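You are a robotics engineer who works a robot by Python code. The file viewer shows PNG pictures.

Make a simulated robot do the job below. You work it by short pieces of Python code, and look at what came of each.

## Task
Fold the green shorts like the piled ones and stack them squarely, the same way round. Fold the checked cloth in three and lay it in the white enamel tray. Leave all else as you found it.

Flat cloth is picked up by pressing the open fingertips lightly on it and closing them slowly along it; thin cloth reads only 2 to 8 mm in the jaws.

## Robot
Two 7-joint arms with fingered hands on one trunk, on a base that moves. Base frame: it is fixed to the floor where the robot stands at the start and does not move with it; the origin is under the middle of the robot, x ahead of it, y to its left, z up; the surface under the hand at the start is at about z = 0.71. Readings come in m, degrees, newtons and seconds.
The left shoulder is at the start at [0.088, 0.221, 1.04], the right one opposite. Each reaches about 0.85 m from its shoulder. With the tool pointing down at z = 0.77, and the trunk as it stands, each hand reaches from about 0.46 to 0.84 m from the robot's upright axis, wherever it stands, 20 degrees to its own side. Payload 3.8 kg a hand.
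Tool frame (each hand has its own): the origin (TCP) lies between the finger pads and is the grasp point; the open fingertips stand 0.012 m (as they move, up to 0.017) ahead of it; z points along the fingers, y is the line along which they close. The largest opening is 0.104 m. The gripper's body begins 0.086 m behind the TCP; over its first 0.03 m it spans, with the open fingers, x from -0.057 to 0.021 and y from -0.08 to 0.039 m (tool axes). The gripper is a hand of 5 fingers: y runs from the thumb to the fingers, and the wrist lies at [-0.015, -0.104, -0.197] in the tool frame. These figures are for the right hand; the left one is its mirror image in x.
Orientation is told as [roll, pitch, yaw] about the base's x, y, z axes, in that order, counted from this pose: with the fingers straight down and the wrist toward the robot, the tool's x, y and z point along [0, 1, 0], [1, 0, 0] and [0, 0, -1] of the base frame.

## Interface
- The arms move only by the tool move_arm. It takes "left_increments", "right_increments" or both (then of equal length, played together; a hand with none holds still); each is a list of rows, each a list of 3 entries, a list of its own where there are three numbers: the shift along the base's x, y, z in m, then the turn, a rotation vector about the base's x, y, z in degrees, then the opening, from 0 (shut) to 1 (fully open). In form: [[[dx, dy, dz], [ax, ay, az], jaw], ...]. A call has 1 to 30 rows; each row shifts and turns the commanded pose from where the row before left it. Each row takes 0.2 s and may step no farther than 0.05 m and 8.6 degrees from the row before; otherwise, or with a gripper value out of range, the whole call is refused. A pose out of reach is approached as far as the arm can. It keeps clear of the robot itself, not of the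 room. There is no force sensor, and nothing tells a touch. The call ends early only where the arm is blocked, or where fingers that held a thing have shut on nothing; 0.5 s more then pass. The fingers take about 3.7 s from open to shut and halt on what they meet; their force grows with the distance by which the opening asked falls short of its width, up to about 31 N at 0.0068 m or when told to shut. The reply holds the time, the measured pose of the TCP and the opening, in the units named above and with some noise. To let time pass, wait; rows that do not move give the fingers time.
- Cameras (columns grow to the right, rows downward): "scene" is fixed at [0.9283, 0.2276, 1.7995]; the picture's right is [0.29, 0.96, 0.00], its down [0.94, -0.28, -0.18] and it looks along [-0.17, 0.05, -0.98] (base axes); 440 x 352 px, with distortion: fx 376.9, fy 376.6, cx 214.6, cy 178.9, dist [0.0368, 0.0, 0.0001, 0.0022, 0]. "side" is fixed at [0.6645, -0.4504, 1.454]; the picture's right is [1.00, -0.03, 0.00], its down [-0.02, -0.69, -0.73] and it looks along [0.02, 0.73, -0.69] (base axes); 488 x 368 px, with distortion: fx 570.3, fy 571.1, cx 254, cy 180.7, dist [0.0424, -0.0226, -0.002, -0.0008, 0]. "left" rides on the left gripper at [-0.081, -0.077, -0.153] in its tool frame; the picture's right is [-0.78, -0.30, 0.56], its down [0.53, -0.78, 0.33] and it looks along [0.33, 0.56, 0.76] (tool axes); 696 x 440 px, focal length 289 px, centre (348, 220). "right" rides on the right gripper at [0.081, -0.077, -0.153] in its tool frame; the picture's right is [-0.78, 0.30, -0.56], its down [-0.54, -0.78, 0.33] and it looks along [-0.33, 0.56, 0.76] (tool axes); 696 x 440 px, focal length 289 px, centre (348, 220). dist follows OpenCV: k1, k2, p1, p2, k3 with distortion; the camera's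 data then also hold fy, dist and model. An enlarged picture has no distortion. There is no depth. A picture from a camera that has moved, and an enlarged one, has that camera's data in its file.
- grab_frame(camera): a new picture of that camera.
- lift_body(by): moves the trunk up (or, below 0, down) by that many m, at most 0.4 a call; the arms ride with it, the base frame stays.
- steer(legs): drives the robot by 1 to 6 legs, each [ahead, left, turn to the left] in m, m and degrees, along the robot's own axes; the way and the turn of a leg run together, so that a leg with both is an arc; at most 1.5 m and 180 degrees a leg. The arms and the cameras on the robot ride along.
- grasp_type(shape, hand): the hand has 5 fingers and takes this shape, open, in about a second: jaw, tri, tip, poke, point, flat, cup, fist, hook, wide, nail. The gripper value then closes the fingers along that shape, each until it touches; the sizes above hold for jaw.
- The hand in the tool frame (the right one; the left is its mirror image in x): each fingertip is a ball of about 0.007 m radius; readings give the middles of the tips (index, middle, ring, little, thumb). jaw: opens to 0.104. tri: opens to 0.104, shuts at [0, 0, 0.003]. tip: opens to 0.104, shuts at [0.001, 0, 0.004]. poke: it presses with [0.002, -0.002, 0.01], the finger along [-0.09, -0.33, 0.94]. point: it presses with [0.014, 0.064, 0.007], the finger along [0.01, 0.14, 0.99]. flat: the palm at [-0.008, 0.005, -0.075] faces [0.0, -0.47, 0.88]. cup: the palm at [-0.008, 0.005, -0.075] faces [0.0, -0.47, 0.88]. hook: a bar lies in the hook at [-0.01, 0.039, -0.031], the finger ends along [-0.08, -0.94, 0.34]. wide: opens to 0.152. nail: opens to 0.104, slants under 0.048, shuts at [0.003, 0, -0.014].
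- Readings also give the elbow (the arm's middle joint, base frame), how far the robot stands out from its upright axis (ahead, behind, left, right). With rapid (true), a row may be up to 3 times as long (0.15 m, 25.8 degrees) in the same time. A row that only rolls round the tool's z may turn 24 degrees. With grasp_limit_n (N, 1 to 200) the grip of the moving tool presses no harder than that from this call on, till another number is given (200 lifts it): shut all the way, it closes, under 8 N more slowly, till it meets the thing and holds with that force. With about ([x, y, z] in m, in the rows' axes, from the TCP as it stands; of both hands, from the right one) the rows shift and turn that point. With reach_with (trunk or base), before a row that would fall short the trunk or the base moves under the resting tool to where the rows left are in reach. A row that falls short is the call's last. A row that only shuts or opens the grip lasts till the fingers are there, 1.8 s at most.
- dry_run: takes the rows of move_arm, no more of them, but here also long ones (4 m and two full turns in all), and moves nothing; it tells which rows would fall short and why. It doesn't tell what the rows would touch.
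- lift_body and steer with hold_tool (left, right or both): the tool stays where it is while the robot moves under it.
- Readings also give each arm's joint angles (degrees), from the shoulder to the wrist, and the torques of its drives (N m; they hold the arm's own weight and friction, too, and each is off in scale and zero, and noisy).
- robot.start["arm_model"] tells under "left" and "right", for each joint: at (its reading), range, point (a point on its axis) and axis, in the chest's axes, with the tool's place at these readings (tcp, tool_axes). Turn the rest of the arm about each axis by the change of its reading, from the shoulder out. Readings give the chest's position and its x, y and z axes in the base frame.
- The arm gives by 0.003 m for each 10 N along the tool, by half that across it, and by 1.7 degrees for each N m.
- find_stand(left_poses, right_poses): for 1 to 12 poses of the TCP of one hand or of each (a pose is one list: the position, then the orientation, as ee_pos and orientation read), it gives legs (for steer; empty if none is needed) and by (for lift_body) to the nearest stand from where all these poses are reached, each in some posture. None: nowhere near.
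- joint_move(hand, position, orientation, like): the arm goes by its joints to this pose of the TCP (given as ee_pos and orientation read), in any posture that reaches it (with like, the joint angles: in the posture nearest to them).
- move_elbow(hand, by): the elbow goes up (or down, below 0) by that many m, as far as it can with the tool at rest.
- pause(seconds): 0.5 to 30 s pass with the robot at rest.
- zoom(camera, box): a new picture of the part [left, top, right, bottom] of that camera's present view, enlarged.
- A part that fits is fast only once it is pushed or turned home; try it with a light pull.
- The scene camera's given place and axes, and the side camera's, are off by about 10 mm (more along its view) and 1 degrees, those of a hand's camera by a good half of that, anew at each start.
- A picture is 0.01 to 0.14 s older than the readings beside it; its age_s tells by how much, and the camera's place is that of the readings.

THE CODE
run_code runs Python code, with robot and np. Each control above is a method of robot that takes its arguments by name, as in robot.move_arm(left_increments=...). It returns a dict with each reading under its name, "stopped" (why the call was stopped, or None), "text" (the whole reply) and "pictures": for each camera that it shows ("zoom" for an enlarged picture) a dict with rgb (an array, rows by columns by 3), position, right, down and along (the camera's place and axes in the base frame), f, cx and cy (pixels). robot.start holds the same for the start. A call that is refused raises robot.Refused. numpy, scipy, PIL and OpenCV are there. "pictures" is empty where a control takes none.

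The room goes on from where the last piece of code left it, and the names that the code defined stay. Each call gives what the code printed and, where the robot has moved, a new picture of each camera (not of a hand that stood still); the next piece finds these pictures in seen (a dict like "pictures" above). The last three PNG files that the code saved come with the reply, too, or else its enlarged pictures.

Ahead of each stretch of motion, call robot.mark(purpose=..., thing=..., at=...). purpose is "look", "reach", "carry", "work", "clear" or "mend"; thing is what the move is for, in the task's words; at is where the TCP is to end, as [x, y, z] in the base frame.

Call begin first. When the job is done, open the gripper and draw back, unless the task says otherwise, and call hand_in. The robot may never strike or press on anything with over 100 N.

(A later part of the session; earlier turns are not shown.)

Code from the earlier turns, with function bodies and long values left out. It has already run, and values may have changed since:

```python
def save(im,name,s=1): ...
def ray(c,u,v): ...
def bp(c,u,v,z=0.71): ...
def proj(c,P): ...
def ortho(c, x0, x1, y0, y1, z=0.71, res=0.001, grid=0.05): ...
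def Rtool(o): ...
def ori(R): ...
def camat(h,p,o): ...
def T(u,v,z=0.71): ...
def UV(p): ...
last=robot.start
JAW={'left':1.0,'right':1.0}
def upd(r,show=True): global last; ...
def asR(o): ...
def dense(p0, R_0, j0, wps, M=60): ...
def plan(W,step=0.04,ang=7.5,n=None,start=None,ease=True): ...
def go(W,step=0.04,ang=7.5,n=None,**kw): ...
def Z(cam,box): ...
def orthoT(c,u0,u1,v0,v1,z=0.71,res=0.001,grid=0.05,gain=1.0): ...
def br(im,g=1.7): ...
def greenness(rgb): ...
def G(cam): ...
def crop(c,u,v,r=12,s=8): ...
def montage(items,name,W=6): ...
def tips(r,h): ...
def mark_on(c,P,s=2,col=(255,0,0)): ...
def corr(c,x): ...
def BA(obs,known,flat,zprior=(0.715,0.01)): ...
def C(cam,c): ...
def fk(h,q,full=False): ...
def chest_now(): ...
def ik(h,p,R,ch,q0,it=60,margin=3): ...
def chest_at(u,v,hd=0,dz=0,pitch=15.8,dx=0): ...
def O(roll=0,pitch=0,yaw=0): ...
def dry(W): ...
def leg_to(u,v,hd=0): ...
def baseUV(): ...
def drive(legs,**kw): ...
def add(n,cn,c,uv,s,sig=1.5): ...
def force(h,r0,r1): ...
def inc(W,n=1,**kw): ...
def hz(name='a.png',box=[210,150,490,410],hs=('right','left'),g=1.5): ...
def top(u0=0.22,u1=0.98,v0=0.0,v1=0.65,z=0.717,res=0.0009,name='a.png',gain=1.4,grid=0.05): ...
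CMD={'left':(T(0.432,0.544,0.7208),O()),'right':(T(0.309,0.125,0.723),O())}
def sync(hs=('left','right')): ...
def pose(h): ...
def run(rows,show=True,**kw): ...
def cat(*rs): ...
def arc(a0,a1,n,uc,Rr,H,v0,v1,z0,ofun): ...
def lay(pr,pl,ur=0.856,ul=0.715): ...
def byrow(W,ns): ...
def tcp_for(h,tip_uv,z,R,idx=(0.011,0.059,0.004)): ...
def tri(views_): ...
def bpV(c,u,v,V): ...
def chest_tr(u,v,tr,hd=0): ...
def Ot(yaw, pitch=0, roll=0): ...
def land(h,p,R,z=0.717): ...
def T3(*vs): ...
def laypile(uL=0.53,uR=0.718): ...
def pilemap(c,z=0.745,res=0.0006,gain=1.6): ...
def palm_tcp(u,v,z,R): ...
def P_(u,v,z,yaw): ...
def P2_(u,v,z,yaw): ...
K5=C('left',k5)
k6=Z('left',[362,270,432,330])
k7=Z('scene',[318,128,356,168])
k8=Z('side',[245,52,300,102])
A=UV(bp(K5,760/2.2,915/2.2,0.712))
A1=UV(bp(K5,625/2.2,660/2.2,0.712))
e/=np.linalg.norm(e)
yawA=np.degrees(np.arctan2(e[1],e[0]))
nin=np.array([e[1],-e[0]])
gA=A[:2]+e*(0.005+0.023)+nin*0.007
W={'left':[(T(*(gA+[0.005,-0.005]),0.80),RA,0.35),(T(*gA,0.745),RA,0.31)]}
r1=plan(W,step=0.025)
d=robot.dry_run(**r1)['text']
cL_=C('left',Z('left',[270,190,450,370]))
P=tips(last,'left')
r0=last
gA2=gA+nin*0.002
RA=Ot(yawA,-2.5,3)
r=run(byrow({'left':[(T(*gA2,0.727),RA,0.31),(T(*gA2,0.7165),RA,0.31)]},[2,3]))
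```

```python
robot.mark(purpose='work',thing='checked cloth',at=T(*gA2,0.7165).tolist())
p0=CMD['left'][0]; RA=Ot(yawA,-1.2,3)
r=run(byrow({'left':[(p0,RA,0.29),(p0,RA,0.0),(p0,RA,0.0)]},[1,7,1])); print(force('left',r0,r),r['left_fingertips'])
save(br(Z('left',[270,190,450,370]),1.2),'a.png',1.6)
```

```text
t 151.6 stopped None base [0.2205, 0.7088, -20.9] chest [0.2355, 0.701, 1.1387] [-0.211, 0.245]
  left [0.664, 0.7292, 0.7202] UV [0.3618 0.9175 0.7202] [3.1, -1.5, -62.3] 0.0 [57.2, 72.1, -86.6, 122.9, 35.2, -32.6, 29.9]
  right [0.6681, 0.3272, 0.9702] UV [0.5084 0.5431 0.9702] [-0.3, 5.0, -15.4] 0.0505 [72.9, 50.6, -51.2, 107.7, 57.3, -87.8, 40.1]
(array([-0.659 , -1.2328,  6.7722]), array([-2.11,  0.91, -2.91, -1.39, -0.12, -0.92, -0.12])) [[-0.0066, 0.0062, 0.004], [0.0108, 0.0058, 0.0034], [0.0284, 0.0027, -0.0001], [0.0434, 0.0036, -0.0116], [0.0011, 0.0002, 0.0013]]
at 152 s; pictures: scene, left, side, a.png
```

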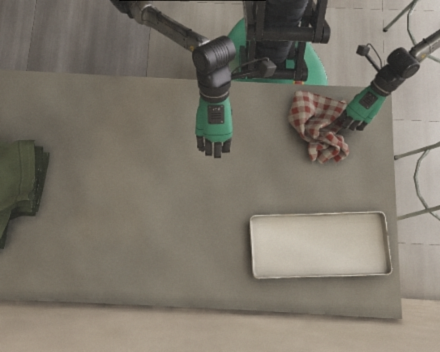

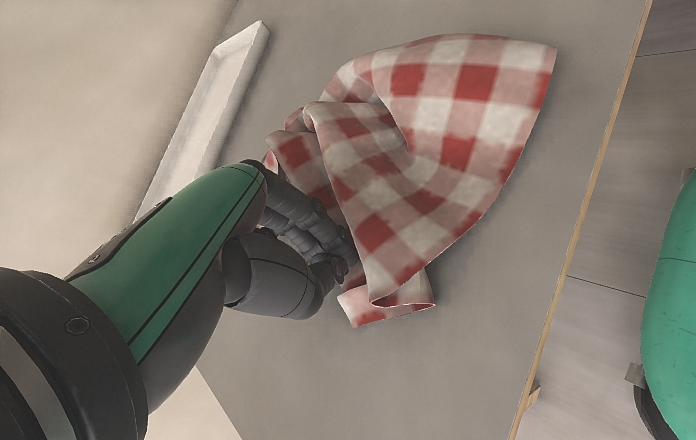

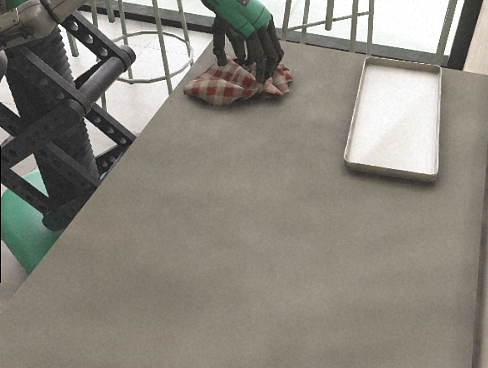

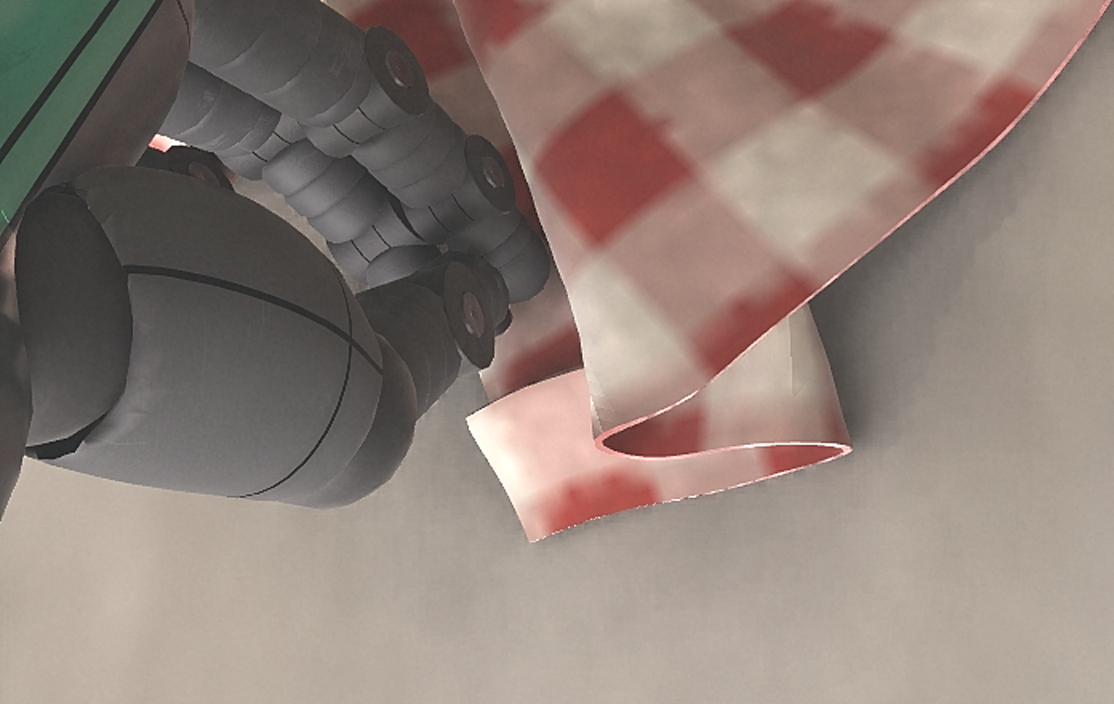

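```python
robot.mark(purpose='mend',thing='checked cloth',at=T(*gA2,0.7165).tolist())
RA=Ot(yawA,-3.5,1); g3=gA2-e*0.003
r=run(byrow({'left':[(T(*gA2,0.736),RA,0.1),(T(*g3,0.738),RA,0.33),(T(*g3,0.738),RA,0.33)]},[2,4,1])); r0=r
cL_=C('left',Z('left',[270,190,450,370])); P=tips(last,'left'); print([UV(p) for p in P]); P[:,2]=0.712
save(mark_on(cL_,P,1.6),'a.png')
```

```text
t 154.1 stopped None base [0.2205, 0.7088, -20.9] chest [0.2365, 0.7009, 1.1387] [-0.211, 0.245]
  left [0.6631, 0.7325, 0.7377] UV [0.3598 0.9202 0.7377] [1.0, -3.7, -62.3] 0.0333 [58.1, 75.7, -86.2, 125.1, 39.5, -29.2, 27.7]
  right [0.6689, 0.3271, 0.9696] UV [0.5091 0.5433 0.9696] [-0.3, 5.0, -15.4] 0.0505 [72.9, 50.6, -51.2, 107.7, 57.3, -87.8, 40.1]
[array([0.374 , 0.8995, 0.735 ]), array([0.3851, 0.9125, 0.7359]), array([0.3971, 0.9245, 0.74  ]), array([0.4069, 0.9357, 0.753 ]), array([0.3413, 0.9369, 0.7328])]
at 154 s; pictures: scene, left, side, a.png
```

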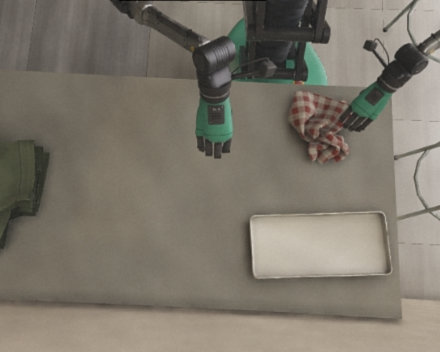

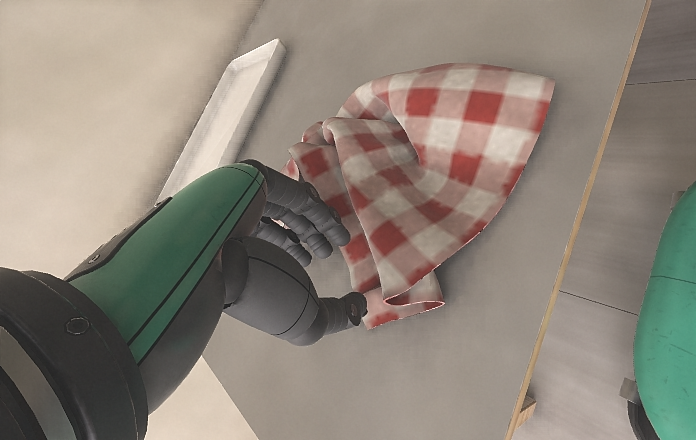

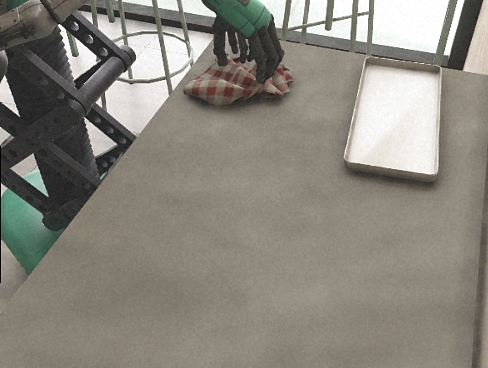

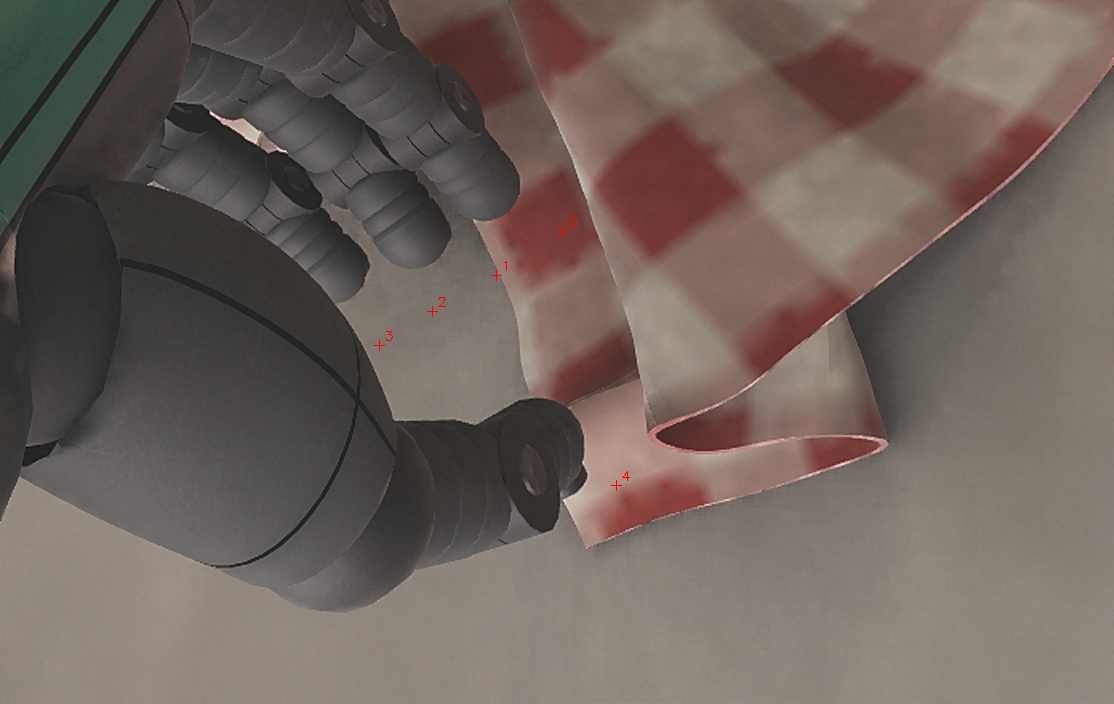

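```python
g4=g3-e*0.009-nin*0.001
seq=[((T(*g4,0.728),RA,0.33),2),((T(*g4,0.7148),RA,0.33),3),((T(*g4,0.7145),Ot(yawA,-6.5,1),0.0),8),((T(*g4,0.7145),Ot(yawA,-6.5,1),0.0),1)]
r=run(byrow({'left':[s[0] for s in seq]},[s[1] for s in seq])); print(force('left',r0,r),r['left_fingertips'])
save(br(Z('left',[270,190,450,370]),1.2),'a.png',1.6)
```

```text
t 157.4 stopped None base [0.2204, 0.7088, -20.9] chest [0.2352, 0.7008, 1.1389] [-0.211, 0.245]
  left [0.659, 0.7395, 0.7187] UV [0.3534 0.9253 0.7187] [0.7, -7.2, -62.6] 0.0025 [52.7, 76.5, -85.6, 123.0, 30.7, -21.7, 32.7]
  right [0.6677, 0.3272, 0.97] UV [0.508 0.543 0.97 ] [-0.2, 5.0, -15.4] 0.0505 [72.9, 50.6, -51.2, 107.7, 57.3, -87.8, 40.1]
(array([-1.3694, -2.1469,  9.9106]), array([-2.69,  1.49, -3.57, -3.2 , -0.05, -1.6 , -0.21])) [[-0.0057, 0.0105, 0.0038], [0.0123, 0.0052, 0.0011], [0.0277, 0.0034, -0.0007], [0.0427, 0.0059, -0.0122], [0.0027, 0.0089, -0.0054]]
at 158 s; pictures: scene, left, side, a.png
```

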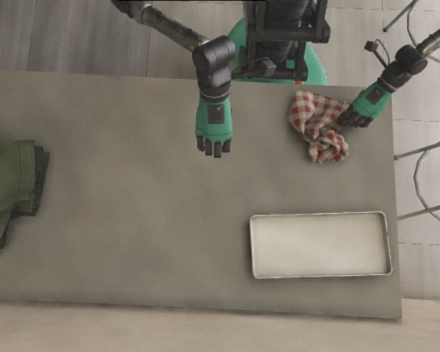

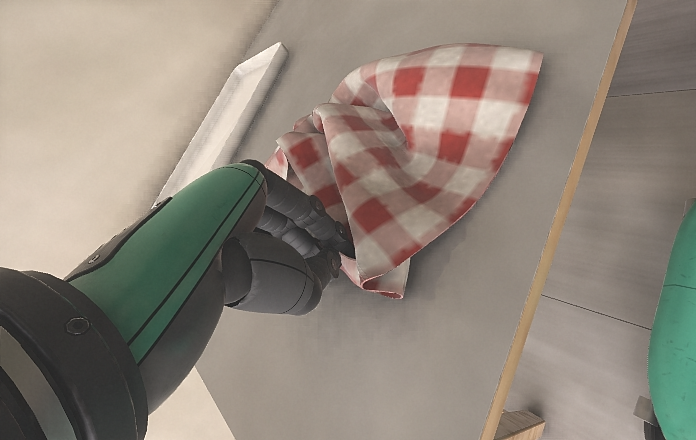

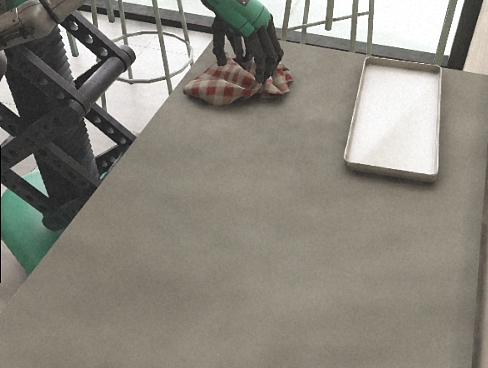

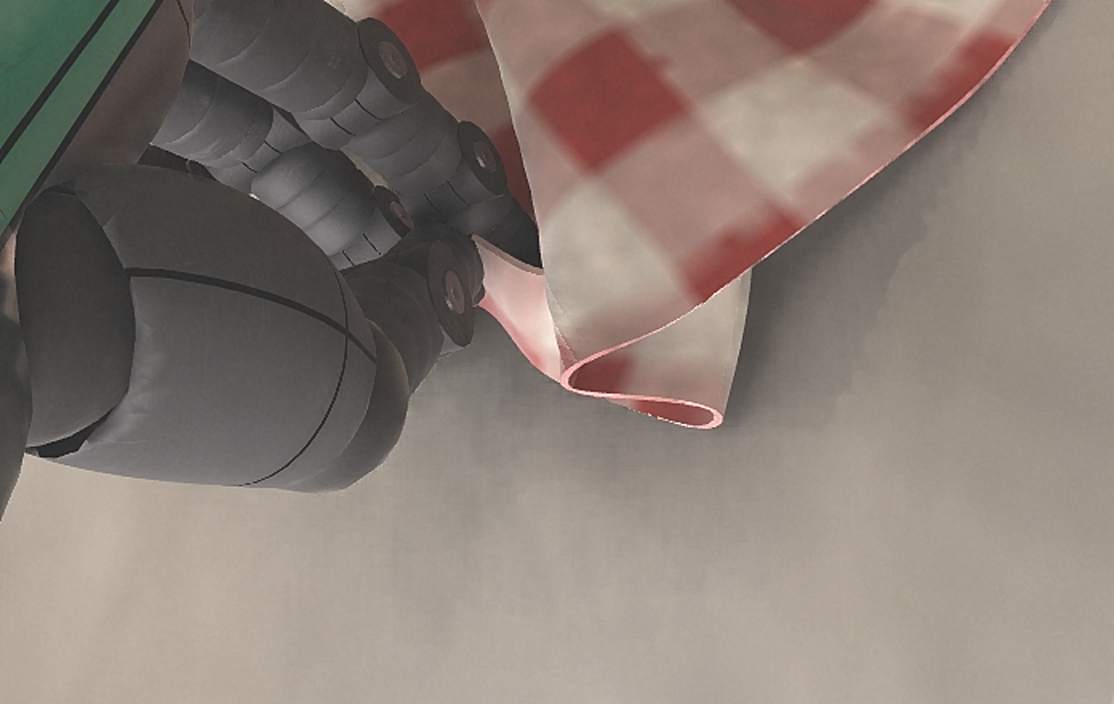

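```python
W={'left':[(T(0.356,0.925,0.77),Ot(yawA,-6.5,0),0),(T(0.39,0.915,0.90),Ot(-40,-8,0),0),(T(0.45,0.88,1.03),Ot(-35,-15,0),0)]}
r1=plan(W,step=0.025); d=robot.dry_run(**r1)['text']; print(d[:100])
robot.mark(purpose='work',thing='checked cloth',at=T(0.45,0.88,1.2).tolist())
if 'every row' in d:
    r=run(r1); print(UV(r['left_elbow']))
```

```text
every row is in reach
left fingertips at the last pose, as now bent (base frame): [[0.731, 0.649, 1.
t 161.7 stopped None base [0.2205, 0.7088, -20.9] chest [0.2372, 0.7006, 1.1367] [-0.211, 0.245]
  left [0.733, 0.663, 1.0289] UV [0.4498 0.8801 1.0289] [0.1, -14.9, -55.7] 0.0015 [88.2, 71.4, -66.6, 127.8, 74.5, -54.3, 25.9]
  right [0.6688, 0.3269, 0.9697] UV [0.5091 0.5431 0.9697] [-0.3, 5.0, -15.4] 0.0505 [73.2, 50.6, -51.0, 107.8, 57.5, -88.1, 40.1]
[0.1313 1.2286 1.1202]
at 162 s; pictures: scene, left, side
```

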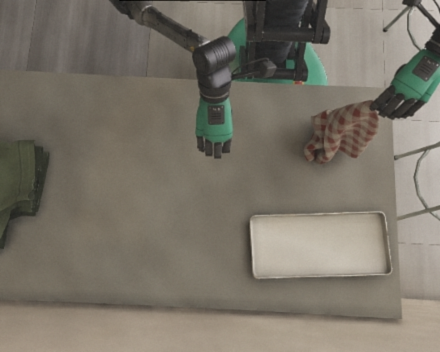

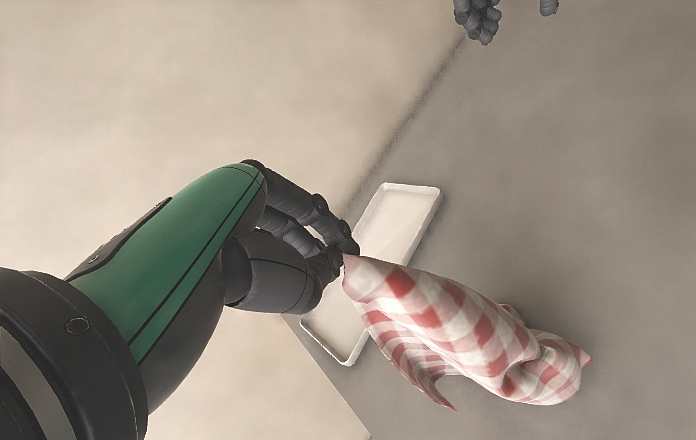

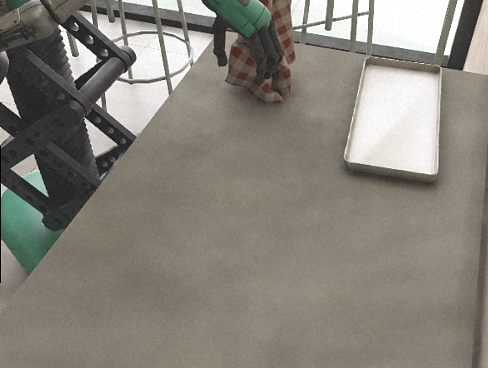

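```python
r=upd(robot.lift_body(by=0.2)); print(r['chest axes'])
if not r['stopped']:
    r=drive([leg_to(-0.045,0.38)])
sync(); print(UV(r['left_elbow']),UV(r['right_elbow']))
```

```text
t 167.8 stopped None base [0.2205, 0.7088, -20.9] chest [0.1962, 0.7163, 1.3422] [-0.411, 0.045]
  left [0.7335, 0.6635, 1.228] UV [0.4501 0.8807 1.228 ] [0.2, -15.2, -55.8] 0.0015 [56.9, 58.8, -43.1, 118.8, 68.0, -62.8, 17.2]
  right [0.6692, 0.3268, 1.1678] UV [0.5095 0.5431 1.1678] [-0.2, 5.2, -15.5] 0.0505 [56.6, 37.8, -38.7, 96.6, 46.3, -91.9, 29.6]
[[0.9346, -0.3555, -0.0067], [0.3556, 0.9347, 0.0], [0.0063, -0.0024, 1.0]]
t 170.7 stopped None base [0.0938, 0.3674, -21.3] chest [0.0674, 0.3784, 1.3421] [-0.412, 0.045]
  left [0.6041, 0.3233, 1.2285] UV [0.4499 0.5167 1.2285] [-0.3, -15.1, -55.8] 0.0015 [57.1, 58.6, -43.1, 118.5, 68.5, -63.0, 17.3]
  right [0.539, -0.0125, 1.1698] UV [0.5083 0.1797 1.1698] [-0.3, 5.2, -15.7] 0.0505 [56.8, 37.8, -38.6, 96.7, 46.4, -92.1, 29.7]
baseUV [-0.0428  0.3768 -0.5   ]
[0.1237 0.8343 1.267 ] [ 0.1818 -0.0113  1.2269]
at 171 s; pictures: scene, right, left, side
```

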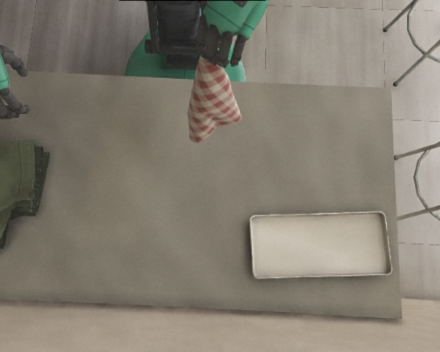

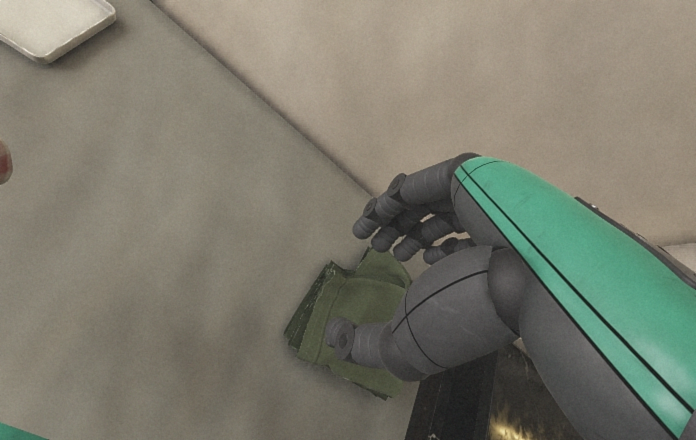

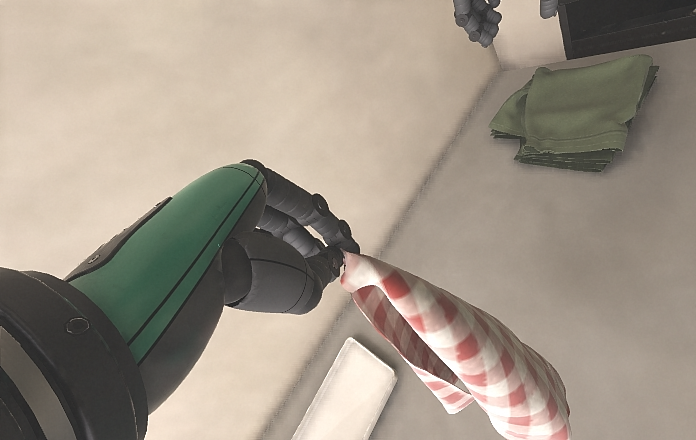

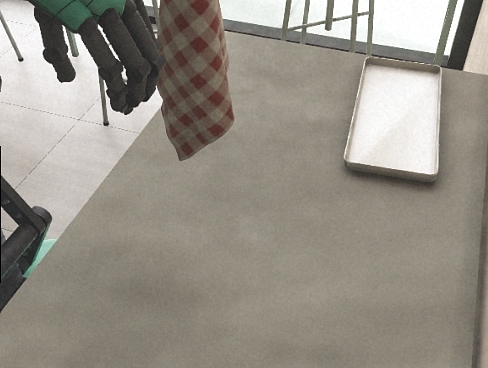

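```python
m1=Z('scene',[170,45,265,155]); m2=Z('side',[110,0,280,175]); m3=Z('left',[330,240,600,440])
save(br(m1,1.4),'a.png',2.2); save(br(m2,1.5),'b.png',2.2); save(br(m3,1.1),'c.png',1.8)
```

```text
at 174 s; pictures: a.png, b.png, c.png
```

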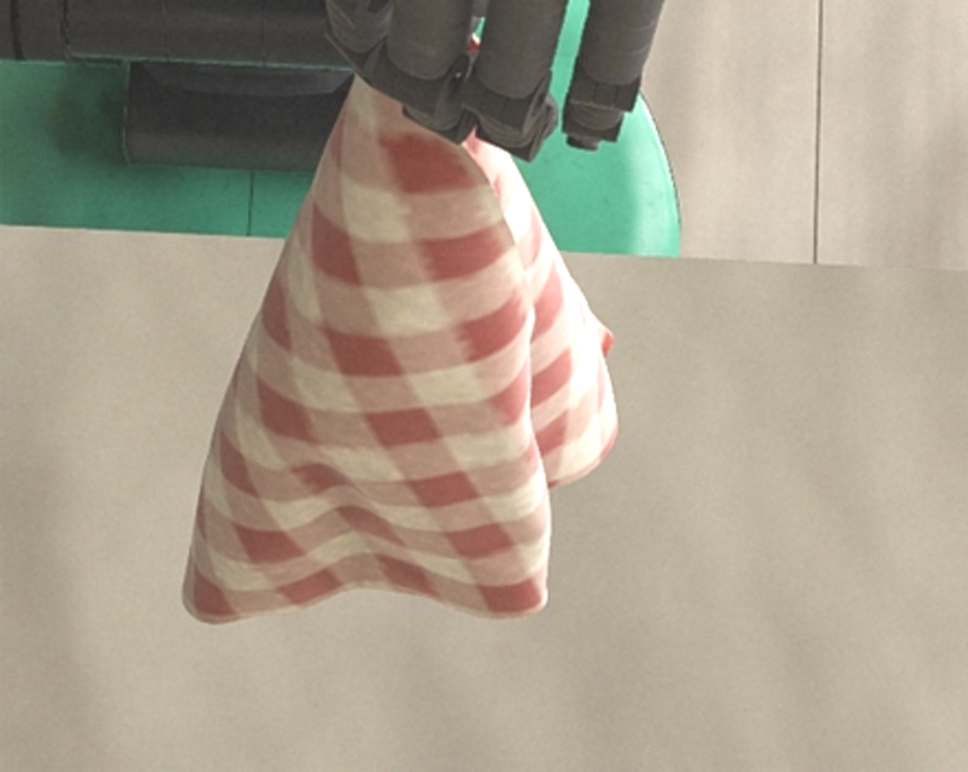

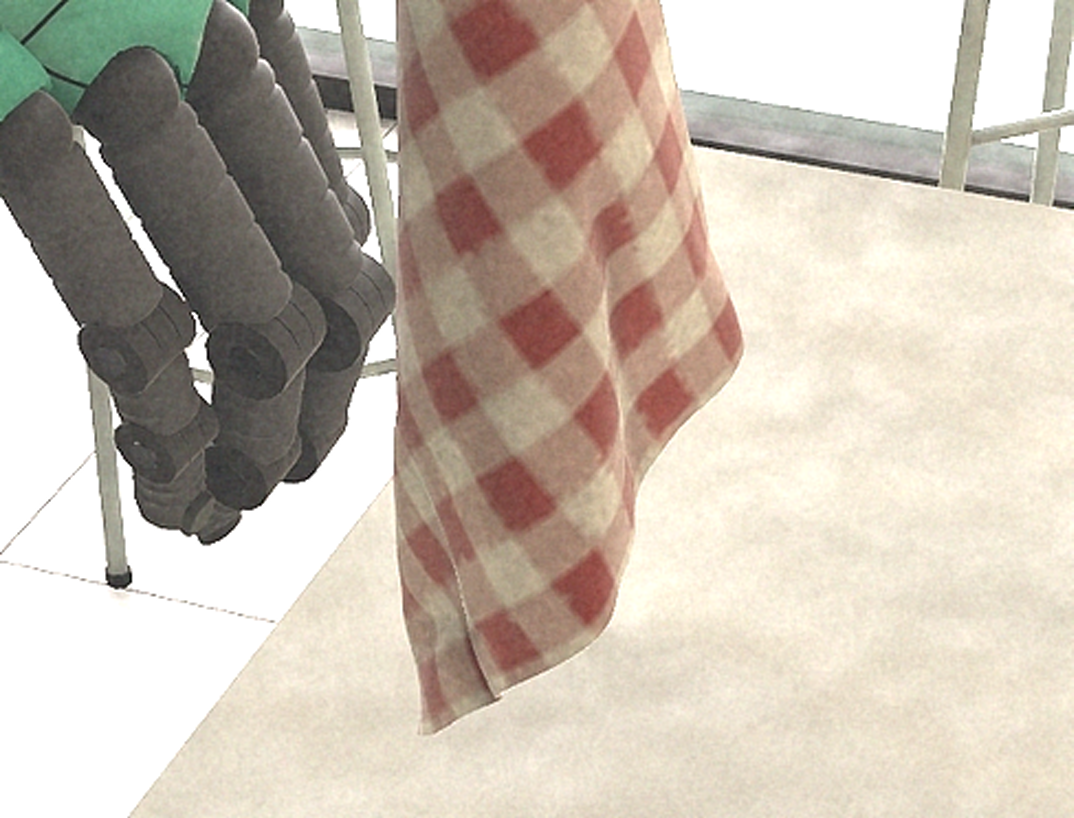

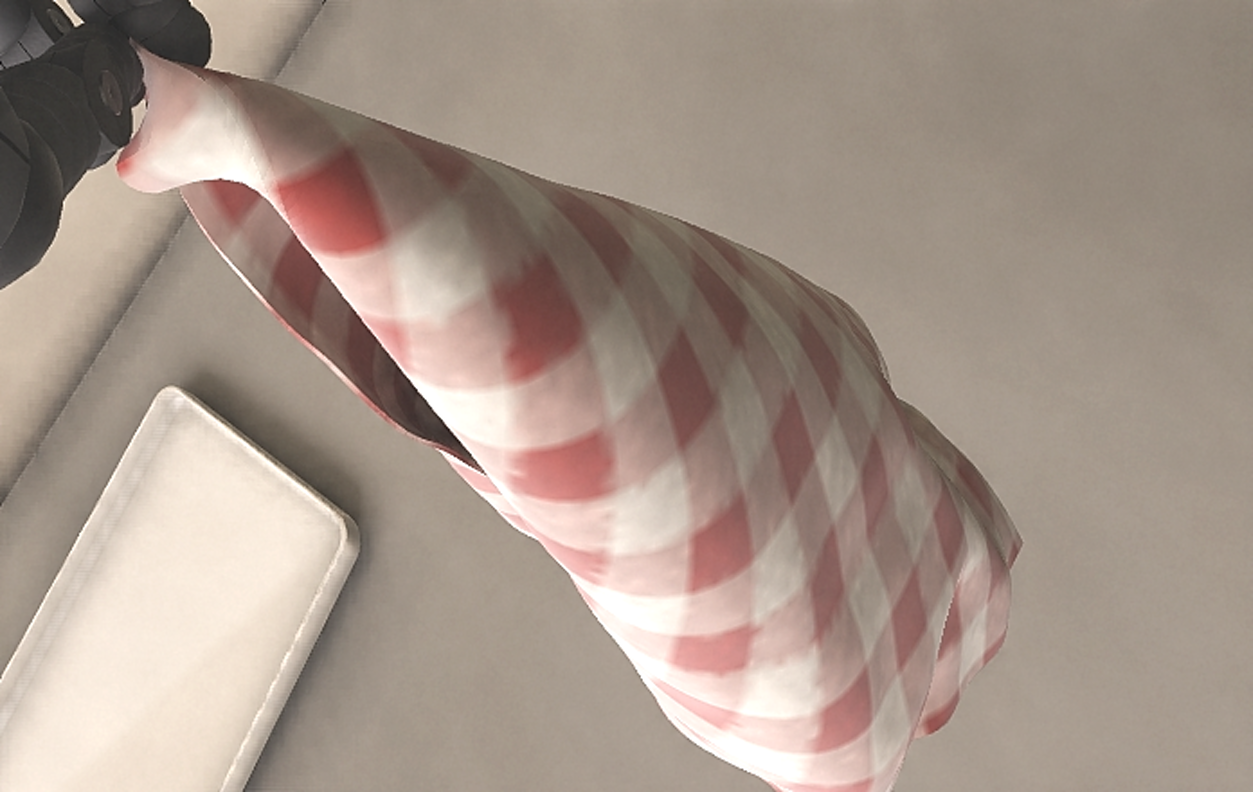

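```python
r=upd(robot.pause(seconds=8),False)
m1=Z('scene',[170,45,265,155]); m2=Z('side',[130,0,280,175]); m3=Z('left',[330,240,600,440])
save(br(m1,1.3),'a.png',2.2); save(br(m2,1.5),'b.png',2.2); save(br(m3,1.1),'c.png',1.8)
```

```text
at 186 s; pictures: scene, side, a.png, b.png, c.png
```

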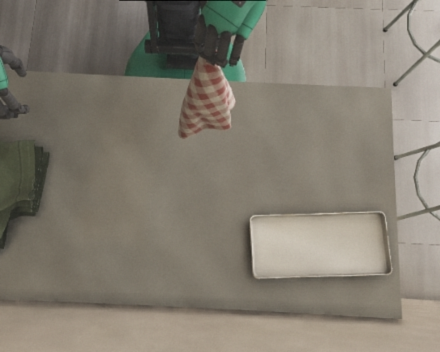

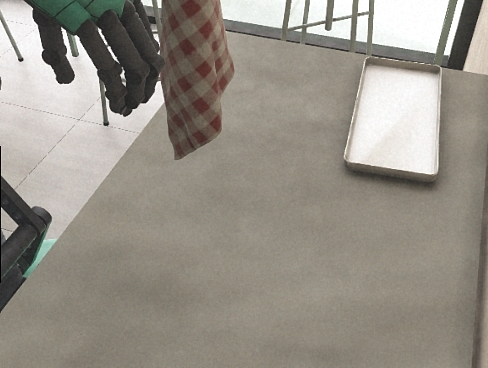

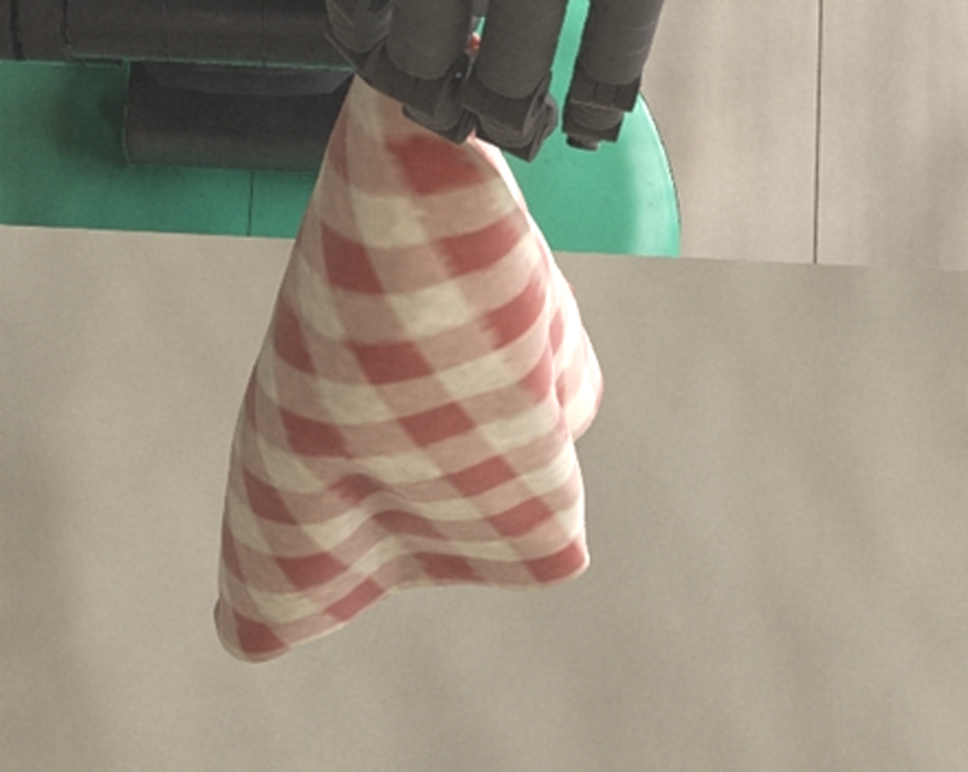

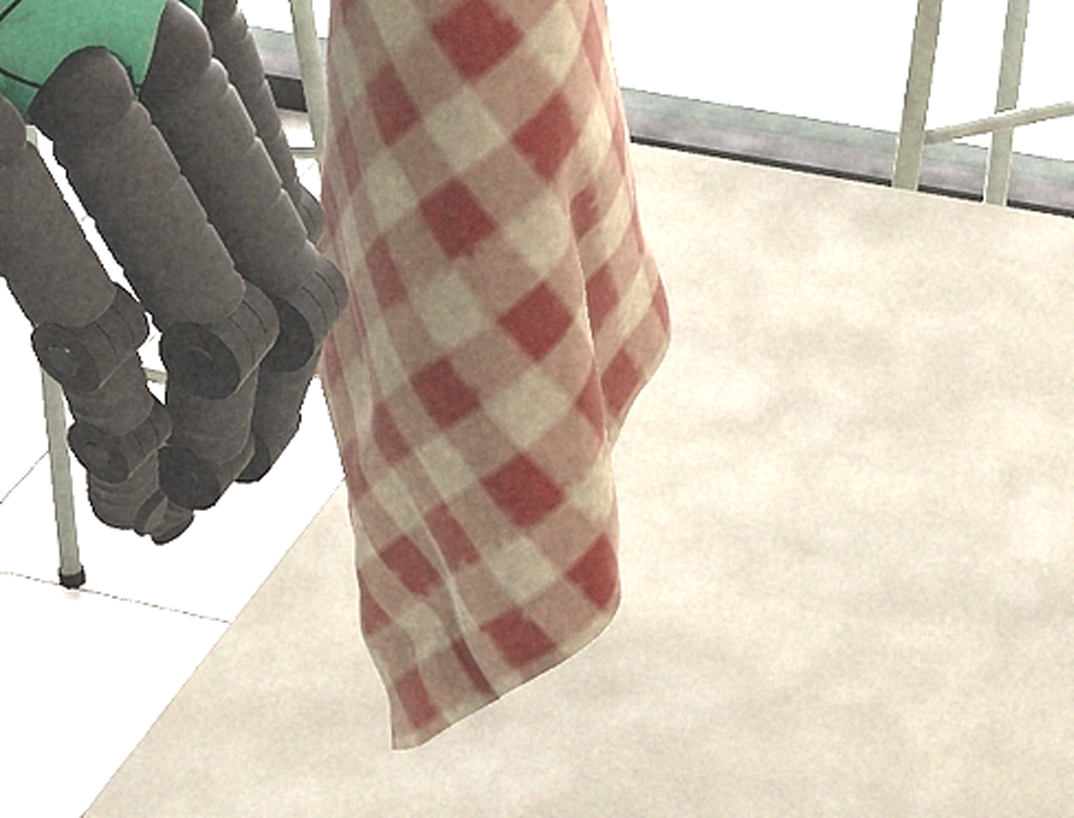

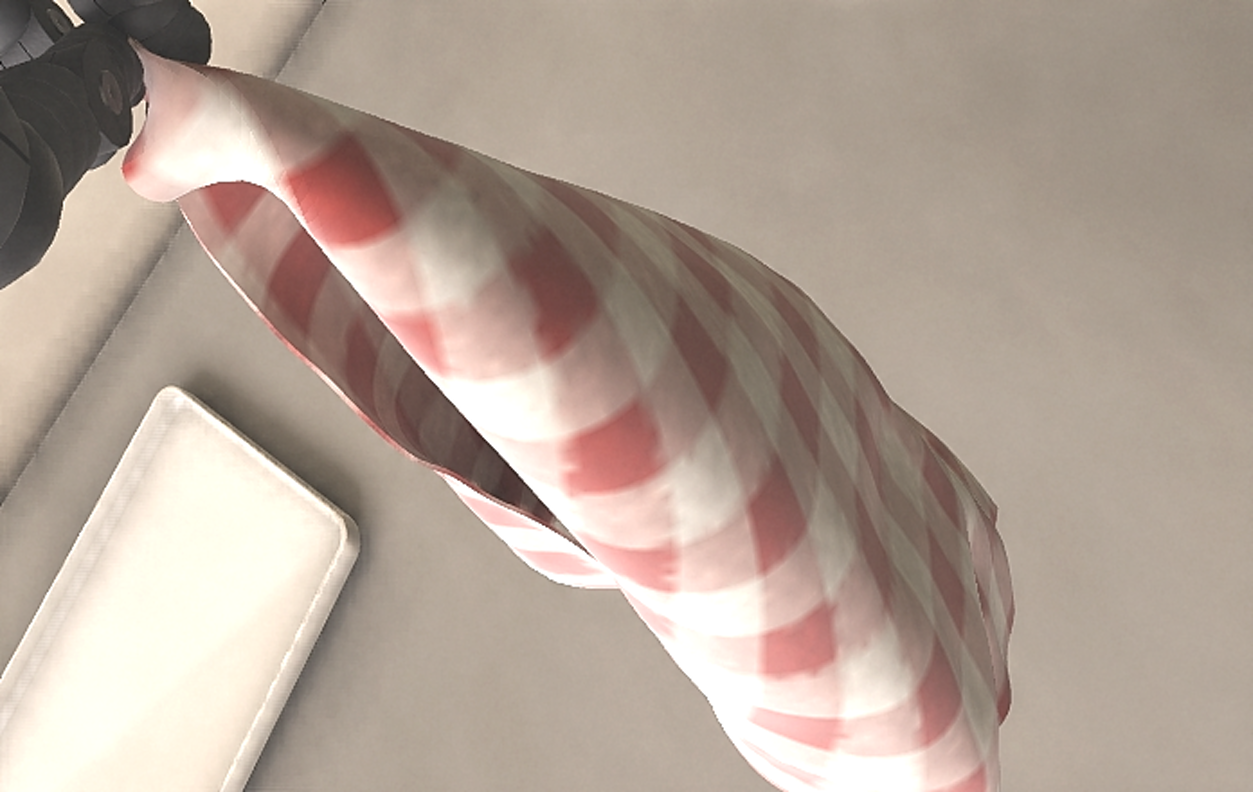

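```python
r=upd(robot.lift_body(by=-0.2,hold_tool='left')); sync()
WL=[(T(0.475,0.535,1.165),Ot(-38,-15),0),(T(0.468,0.42,1.04),Ot(-42,-14),0),(T(0.458,0.27,0.885),Ot(-48,-14),0),(T(0.45,0.15,0.775),Ot(-54,-14),0),(T(0.448,0.11,0.735),Ot(-56,-14),0)]
WR=[(T(0.50,0.14,0.965),Ot(8,3),0.5),(T(0.48,0.03,0.95),Ot(15,0),0.45),(T(0.46,-0.06,0.93),Ot(25,0),0.4),(T(0.45,-0.10,0.91),Ot(35,0),0.35),(T(0.45,-0.10,0.90),Ot(40,0),0.35)]
r1=plan({'left':WL,'right':WR},step=0.028); d=robot.dry_run(**r1)['text'].split('left fingertips')[0]; print(len(r1['left_increments']),d)
```

```text
t 190.4 stopped None base [0.0938, 0.3675, -21.3] chest [0.1072, 0.3607, 1.1383] [-0.212, 0.245]
  left [0.6027, 0.3214, 1.2298] UV [0.4493 0.5145 1.2298] [-0.1, -15.0, -55.9] 0.0013 [94.2, 46.2, -35.1, 107.7, 81.4, -92.1, 20.4]
  right [0.538, -0.014, 0.9702] UV [0.5079 0.178  0.9702] [-0.2, 5.1, -15.7] 0.0505 [55.7, 34.5, -26.3, 107.7, 40.7, -101.9, 28.3]
26 every row is in reach
at 191 s; pictures: scene, right, side
```

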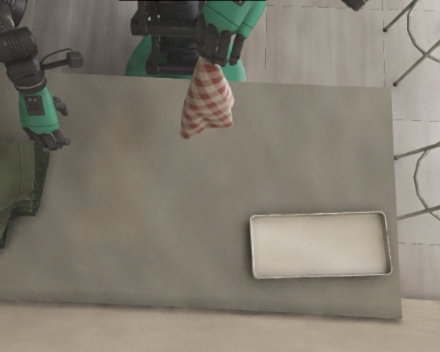

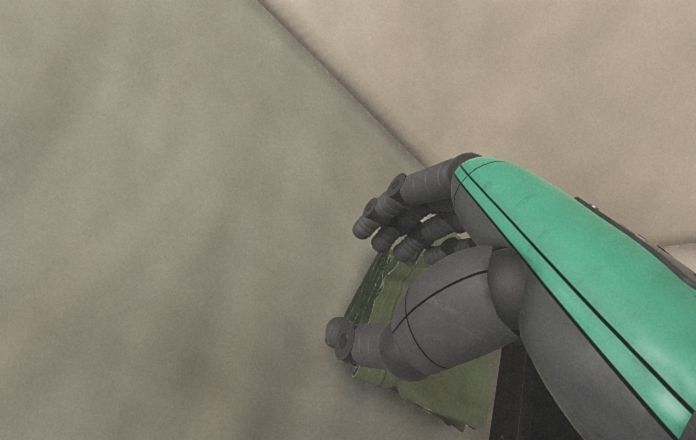

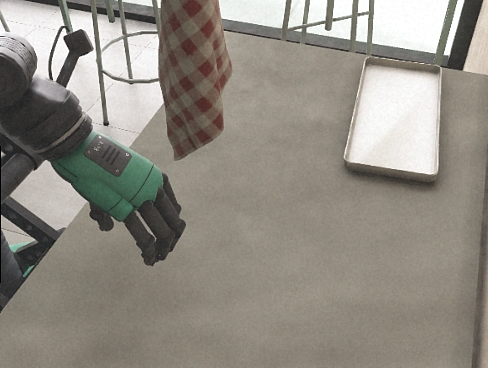

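```python
robot.mark(purpose='work',thing='checked cloth',at=WL[-1][0].tolist())
r=run(r1); print(UV(r['left_elbow']),UV(r['right_elbow']))
_=top(0.25,0.7,0.03,0.65,z=0.718,res=0.0006,gain=1.3)
save(br(Z('side',[60,130,300,368]),1.2),'b.png',2)
```

```text
t 196.4 stopped None base [0.0939, 0.3675, -21.3] chest [0.1074, 0.3606, 1.1379] [-0.212, 0.245]
  left [0.4588, -0.0566, 0.734] UV [0.449 0.11  0.734] [-0.3, -14.2, -76.7] 0.001 [62.3, -5.6, -83.7, 63.4, 33.5, -33.3, 25.3]
  right [0.3856, -0.2529, 0.8994] UV [ 0.4503 -0.0995  0.8994] [-0.1, -0.1, 19.2] 0.0362 [24.4, 57.2, 11.2, 85.1, 81.3, -86.8, -46.5]
[0.245  0.5381 0.9621] [ 0.0786 -0.0941  0.992 ]
at 196 s; pictures: scene, right, left, side, a.png, b.png
```

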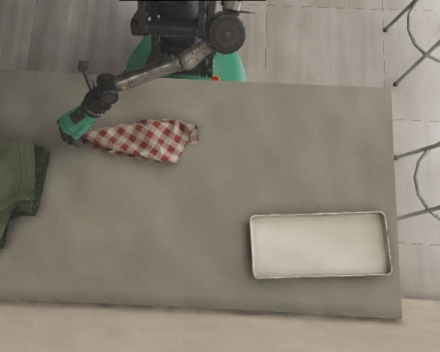

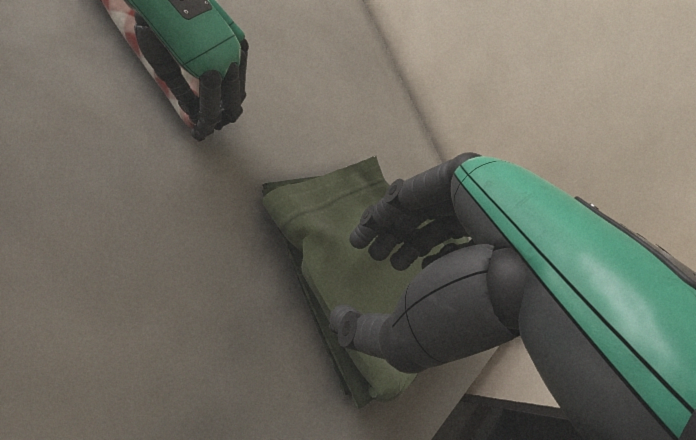

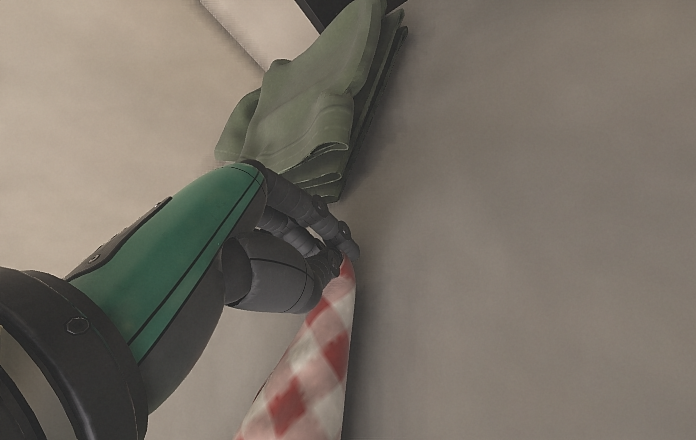

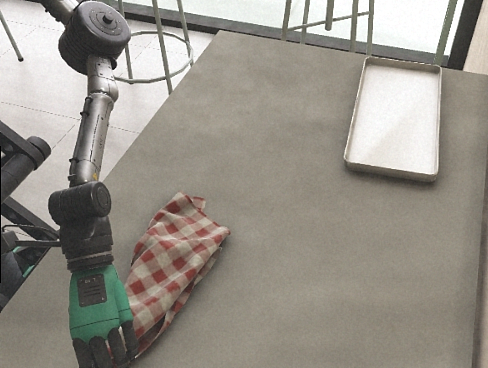

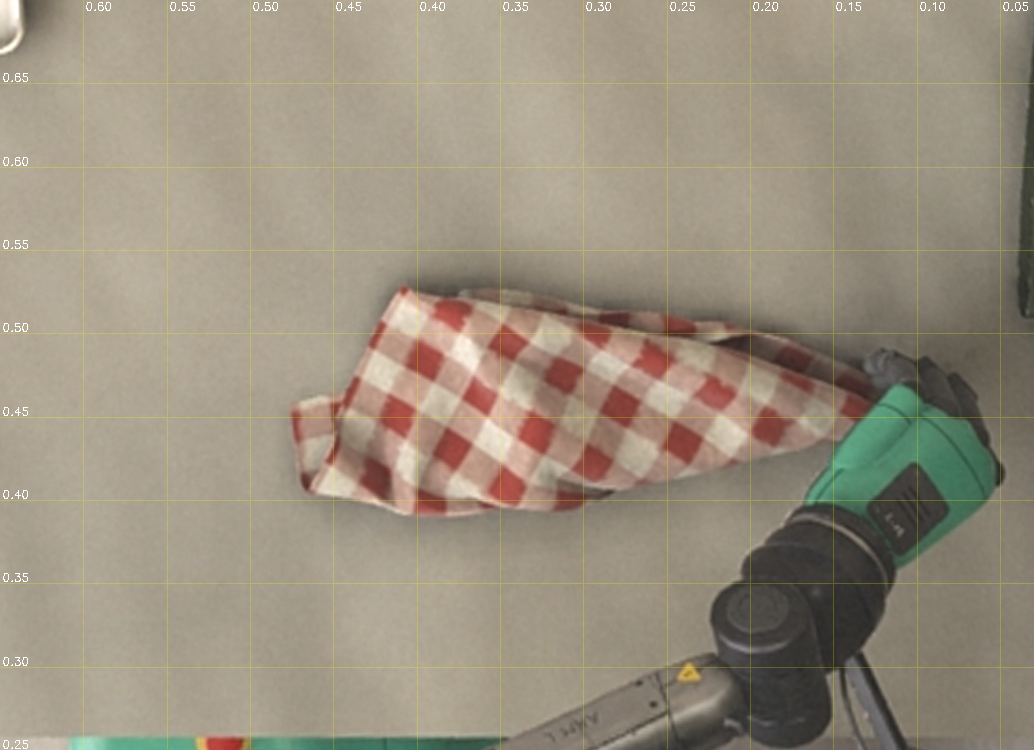

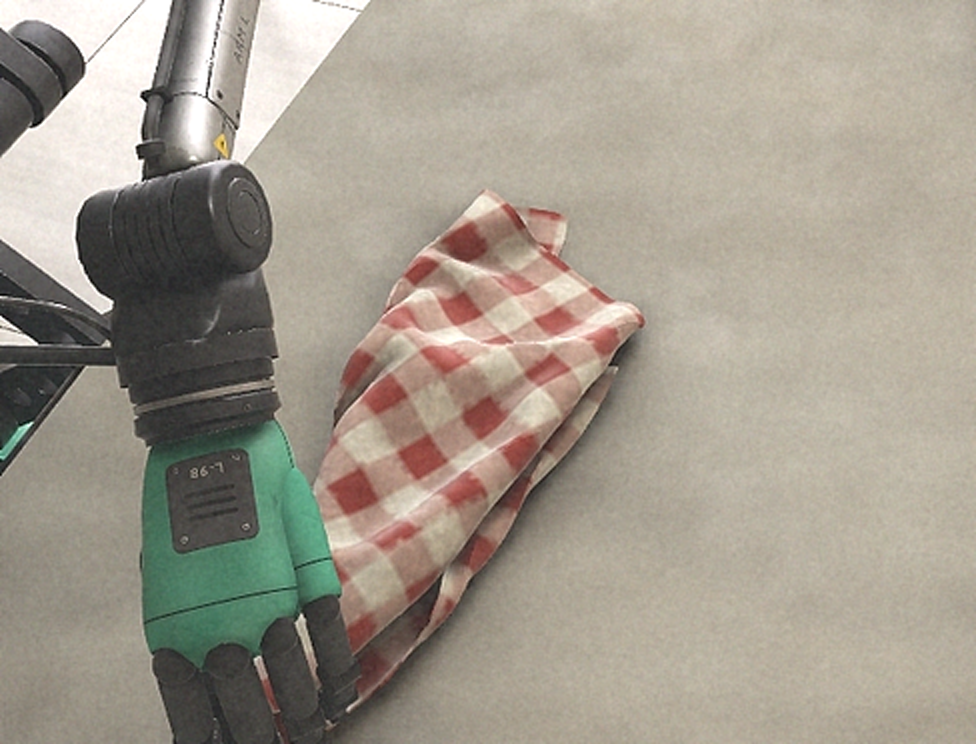

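```python
WL=[(T(0.449,0.11,0.737),Ot(-56,-12),0.18),(T(0.449,0.112,0.76),Ot(-56,-10),0.33)]
r1=byrow({'left':WL},[4,3])
r1['right_increments']=[[[0,0,0],[0,0,0],0.35]]*7
J0=dict(JAW); JAW.update(left=0.33)
W2={'left':[(T(0.47,0.22,0.82),Ot(-32,-4),0.33),(T(0.515,0.403,0.785),Ot(12,0),0.33)],'right':[(T(0.45,-0.03,0.87),Ot(45,0),0.33),(T(0.447,0.115,0.785),Ot(55,-2),0.33)]}
r2=plan(W2,step=0.03,start={'left':WL[-1][:2],'right':pose('right')}); JAW.update(J0)
rows=cat(r1,r2); d=robot.dry_run(**rows)['text'].split('left fingertips')[0]; print(len(rows['left_increments']),d)
if 'every row' in d:
    robot.mark(purpose='reach',thing='checked cloth',at=T(0.515,0.403,0.725).tolist())
    r=run(rows)
    n1=Z('right',[200,170,440,420]); n2=Z('left',[290,170,590,420]); n3=Z('side',[100,170,260,368])
    save(br(n1,1.6),'a.png',1.5); save(br(n2,1.2),'b.png',1.5); save(br(n3,1.2),'c.png',2)
```

```text
19 every row is in reach

t 200.8 stopped None base [0.0939, 0.3675, -21.3] chest [0.1075, 0.3604, 1.1378] [-0.212, 0.245]
  left [0.6251, 0.1939, 0.7849] UV [0.5155 0.4032 0.7849] [-0.2, 0.0, -8.8] 0.0345 [67.5, 23.8, -77.0, 93.4, 25.0, -83.5, 80.2]
  right [0.4597, -0.0516, 0.7844] UV [0.4481 0.115  0.7844] [0.0, -1.7, 34.3] 0.0348 [19.0, 41.8, -7.0, 101.9, 69.5, -74.8, -42.2]
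at 201 s; pictures: scene, right, left, side, a.png, b.png, c.png
```

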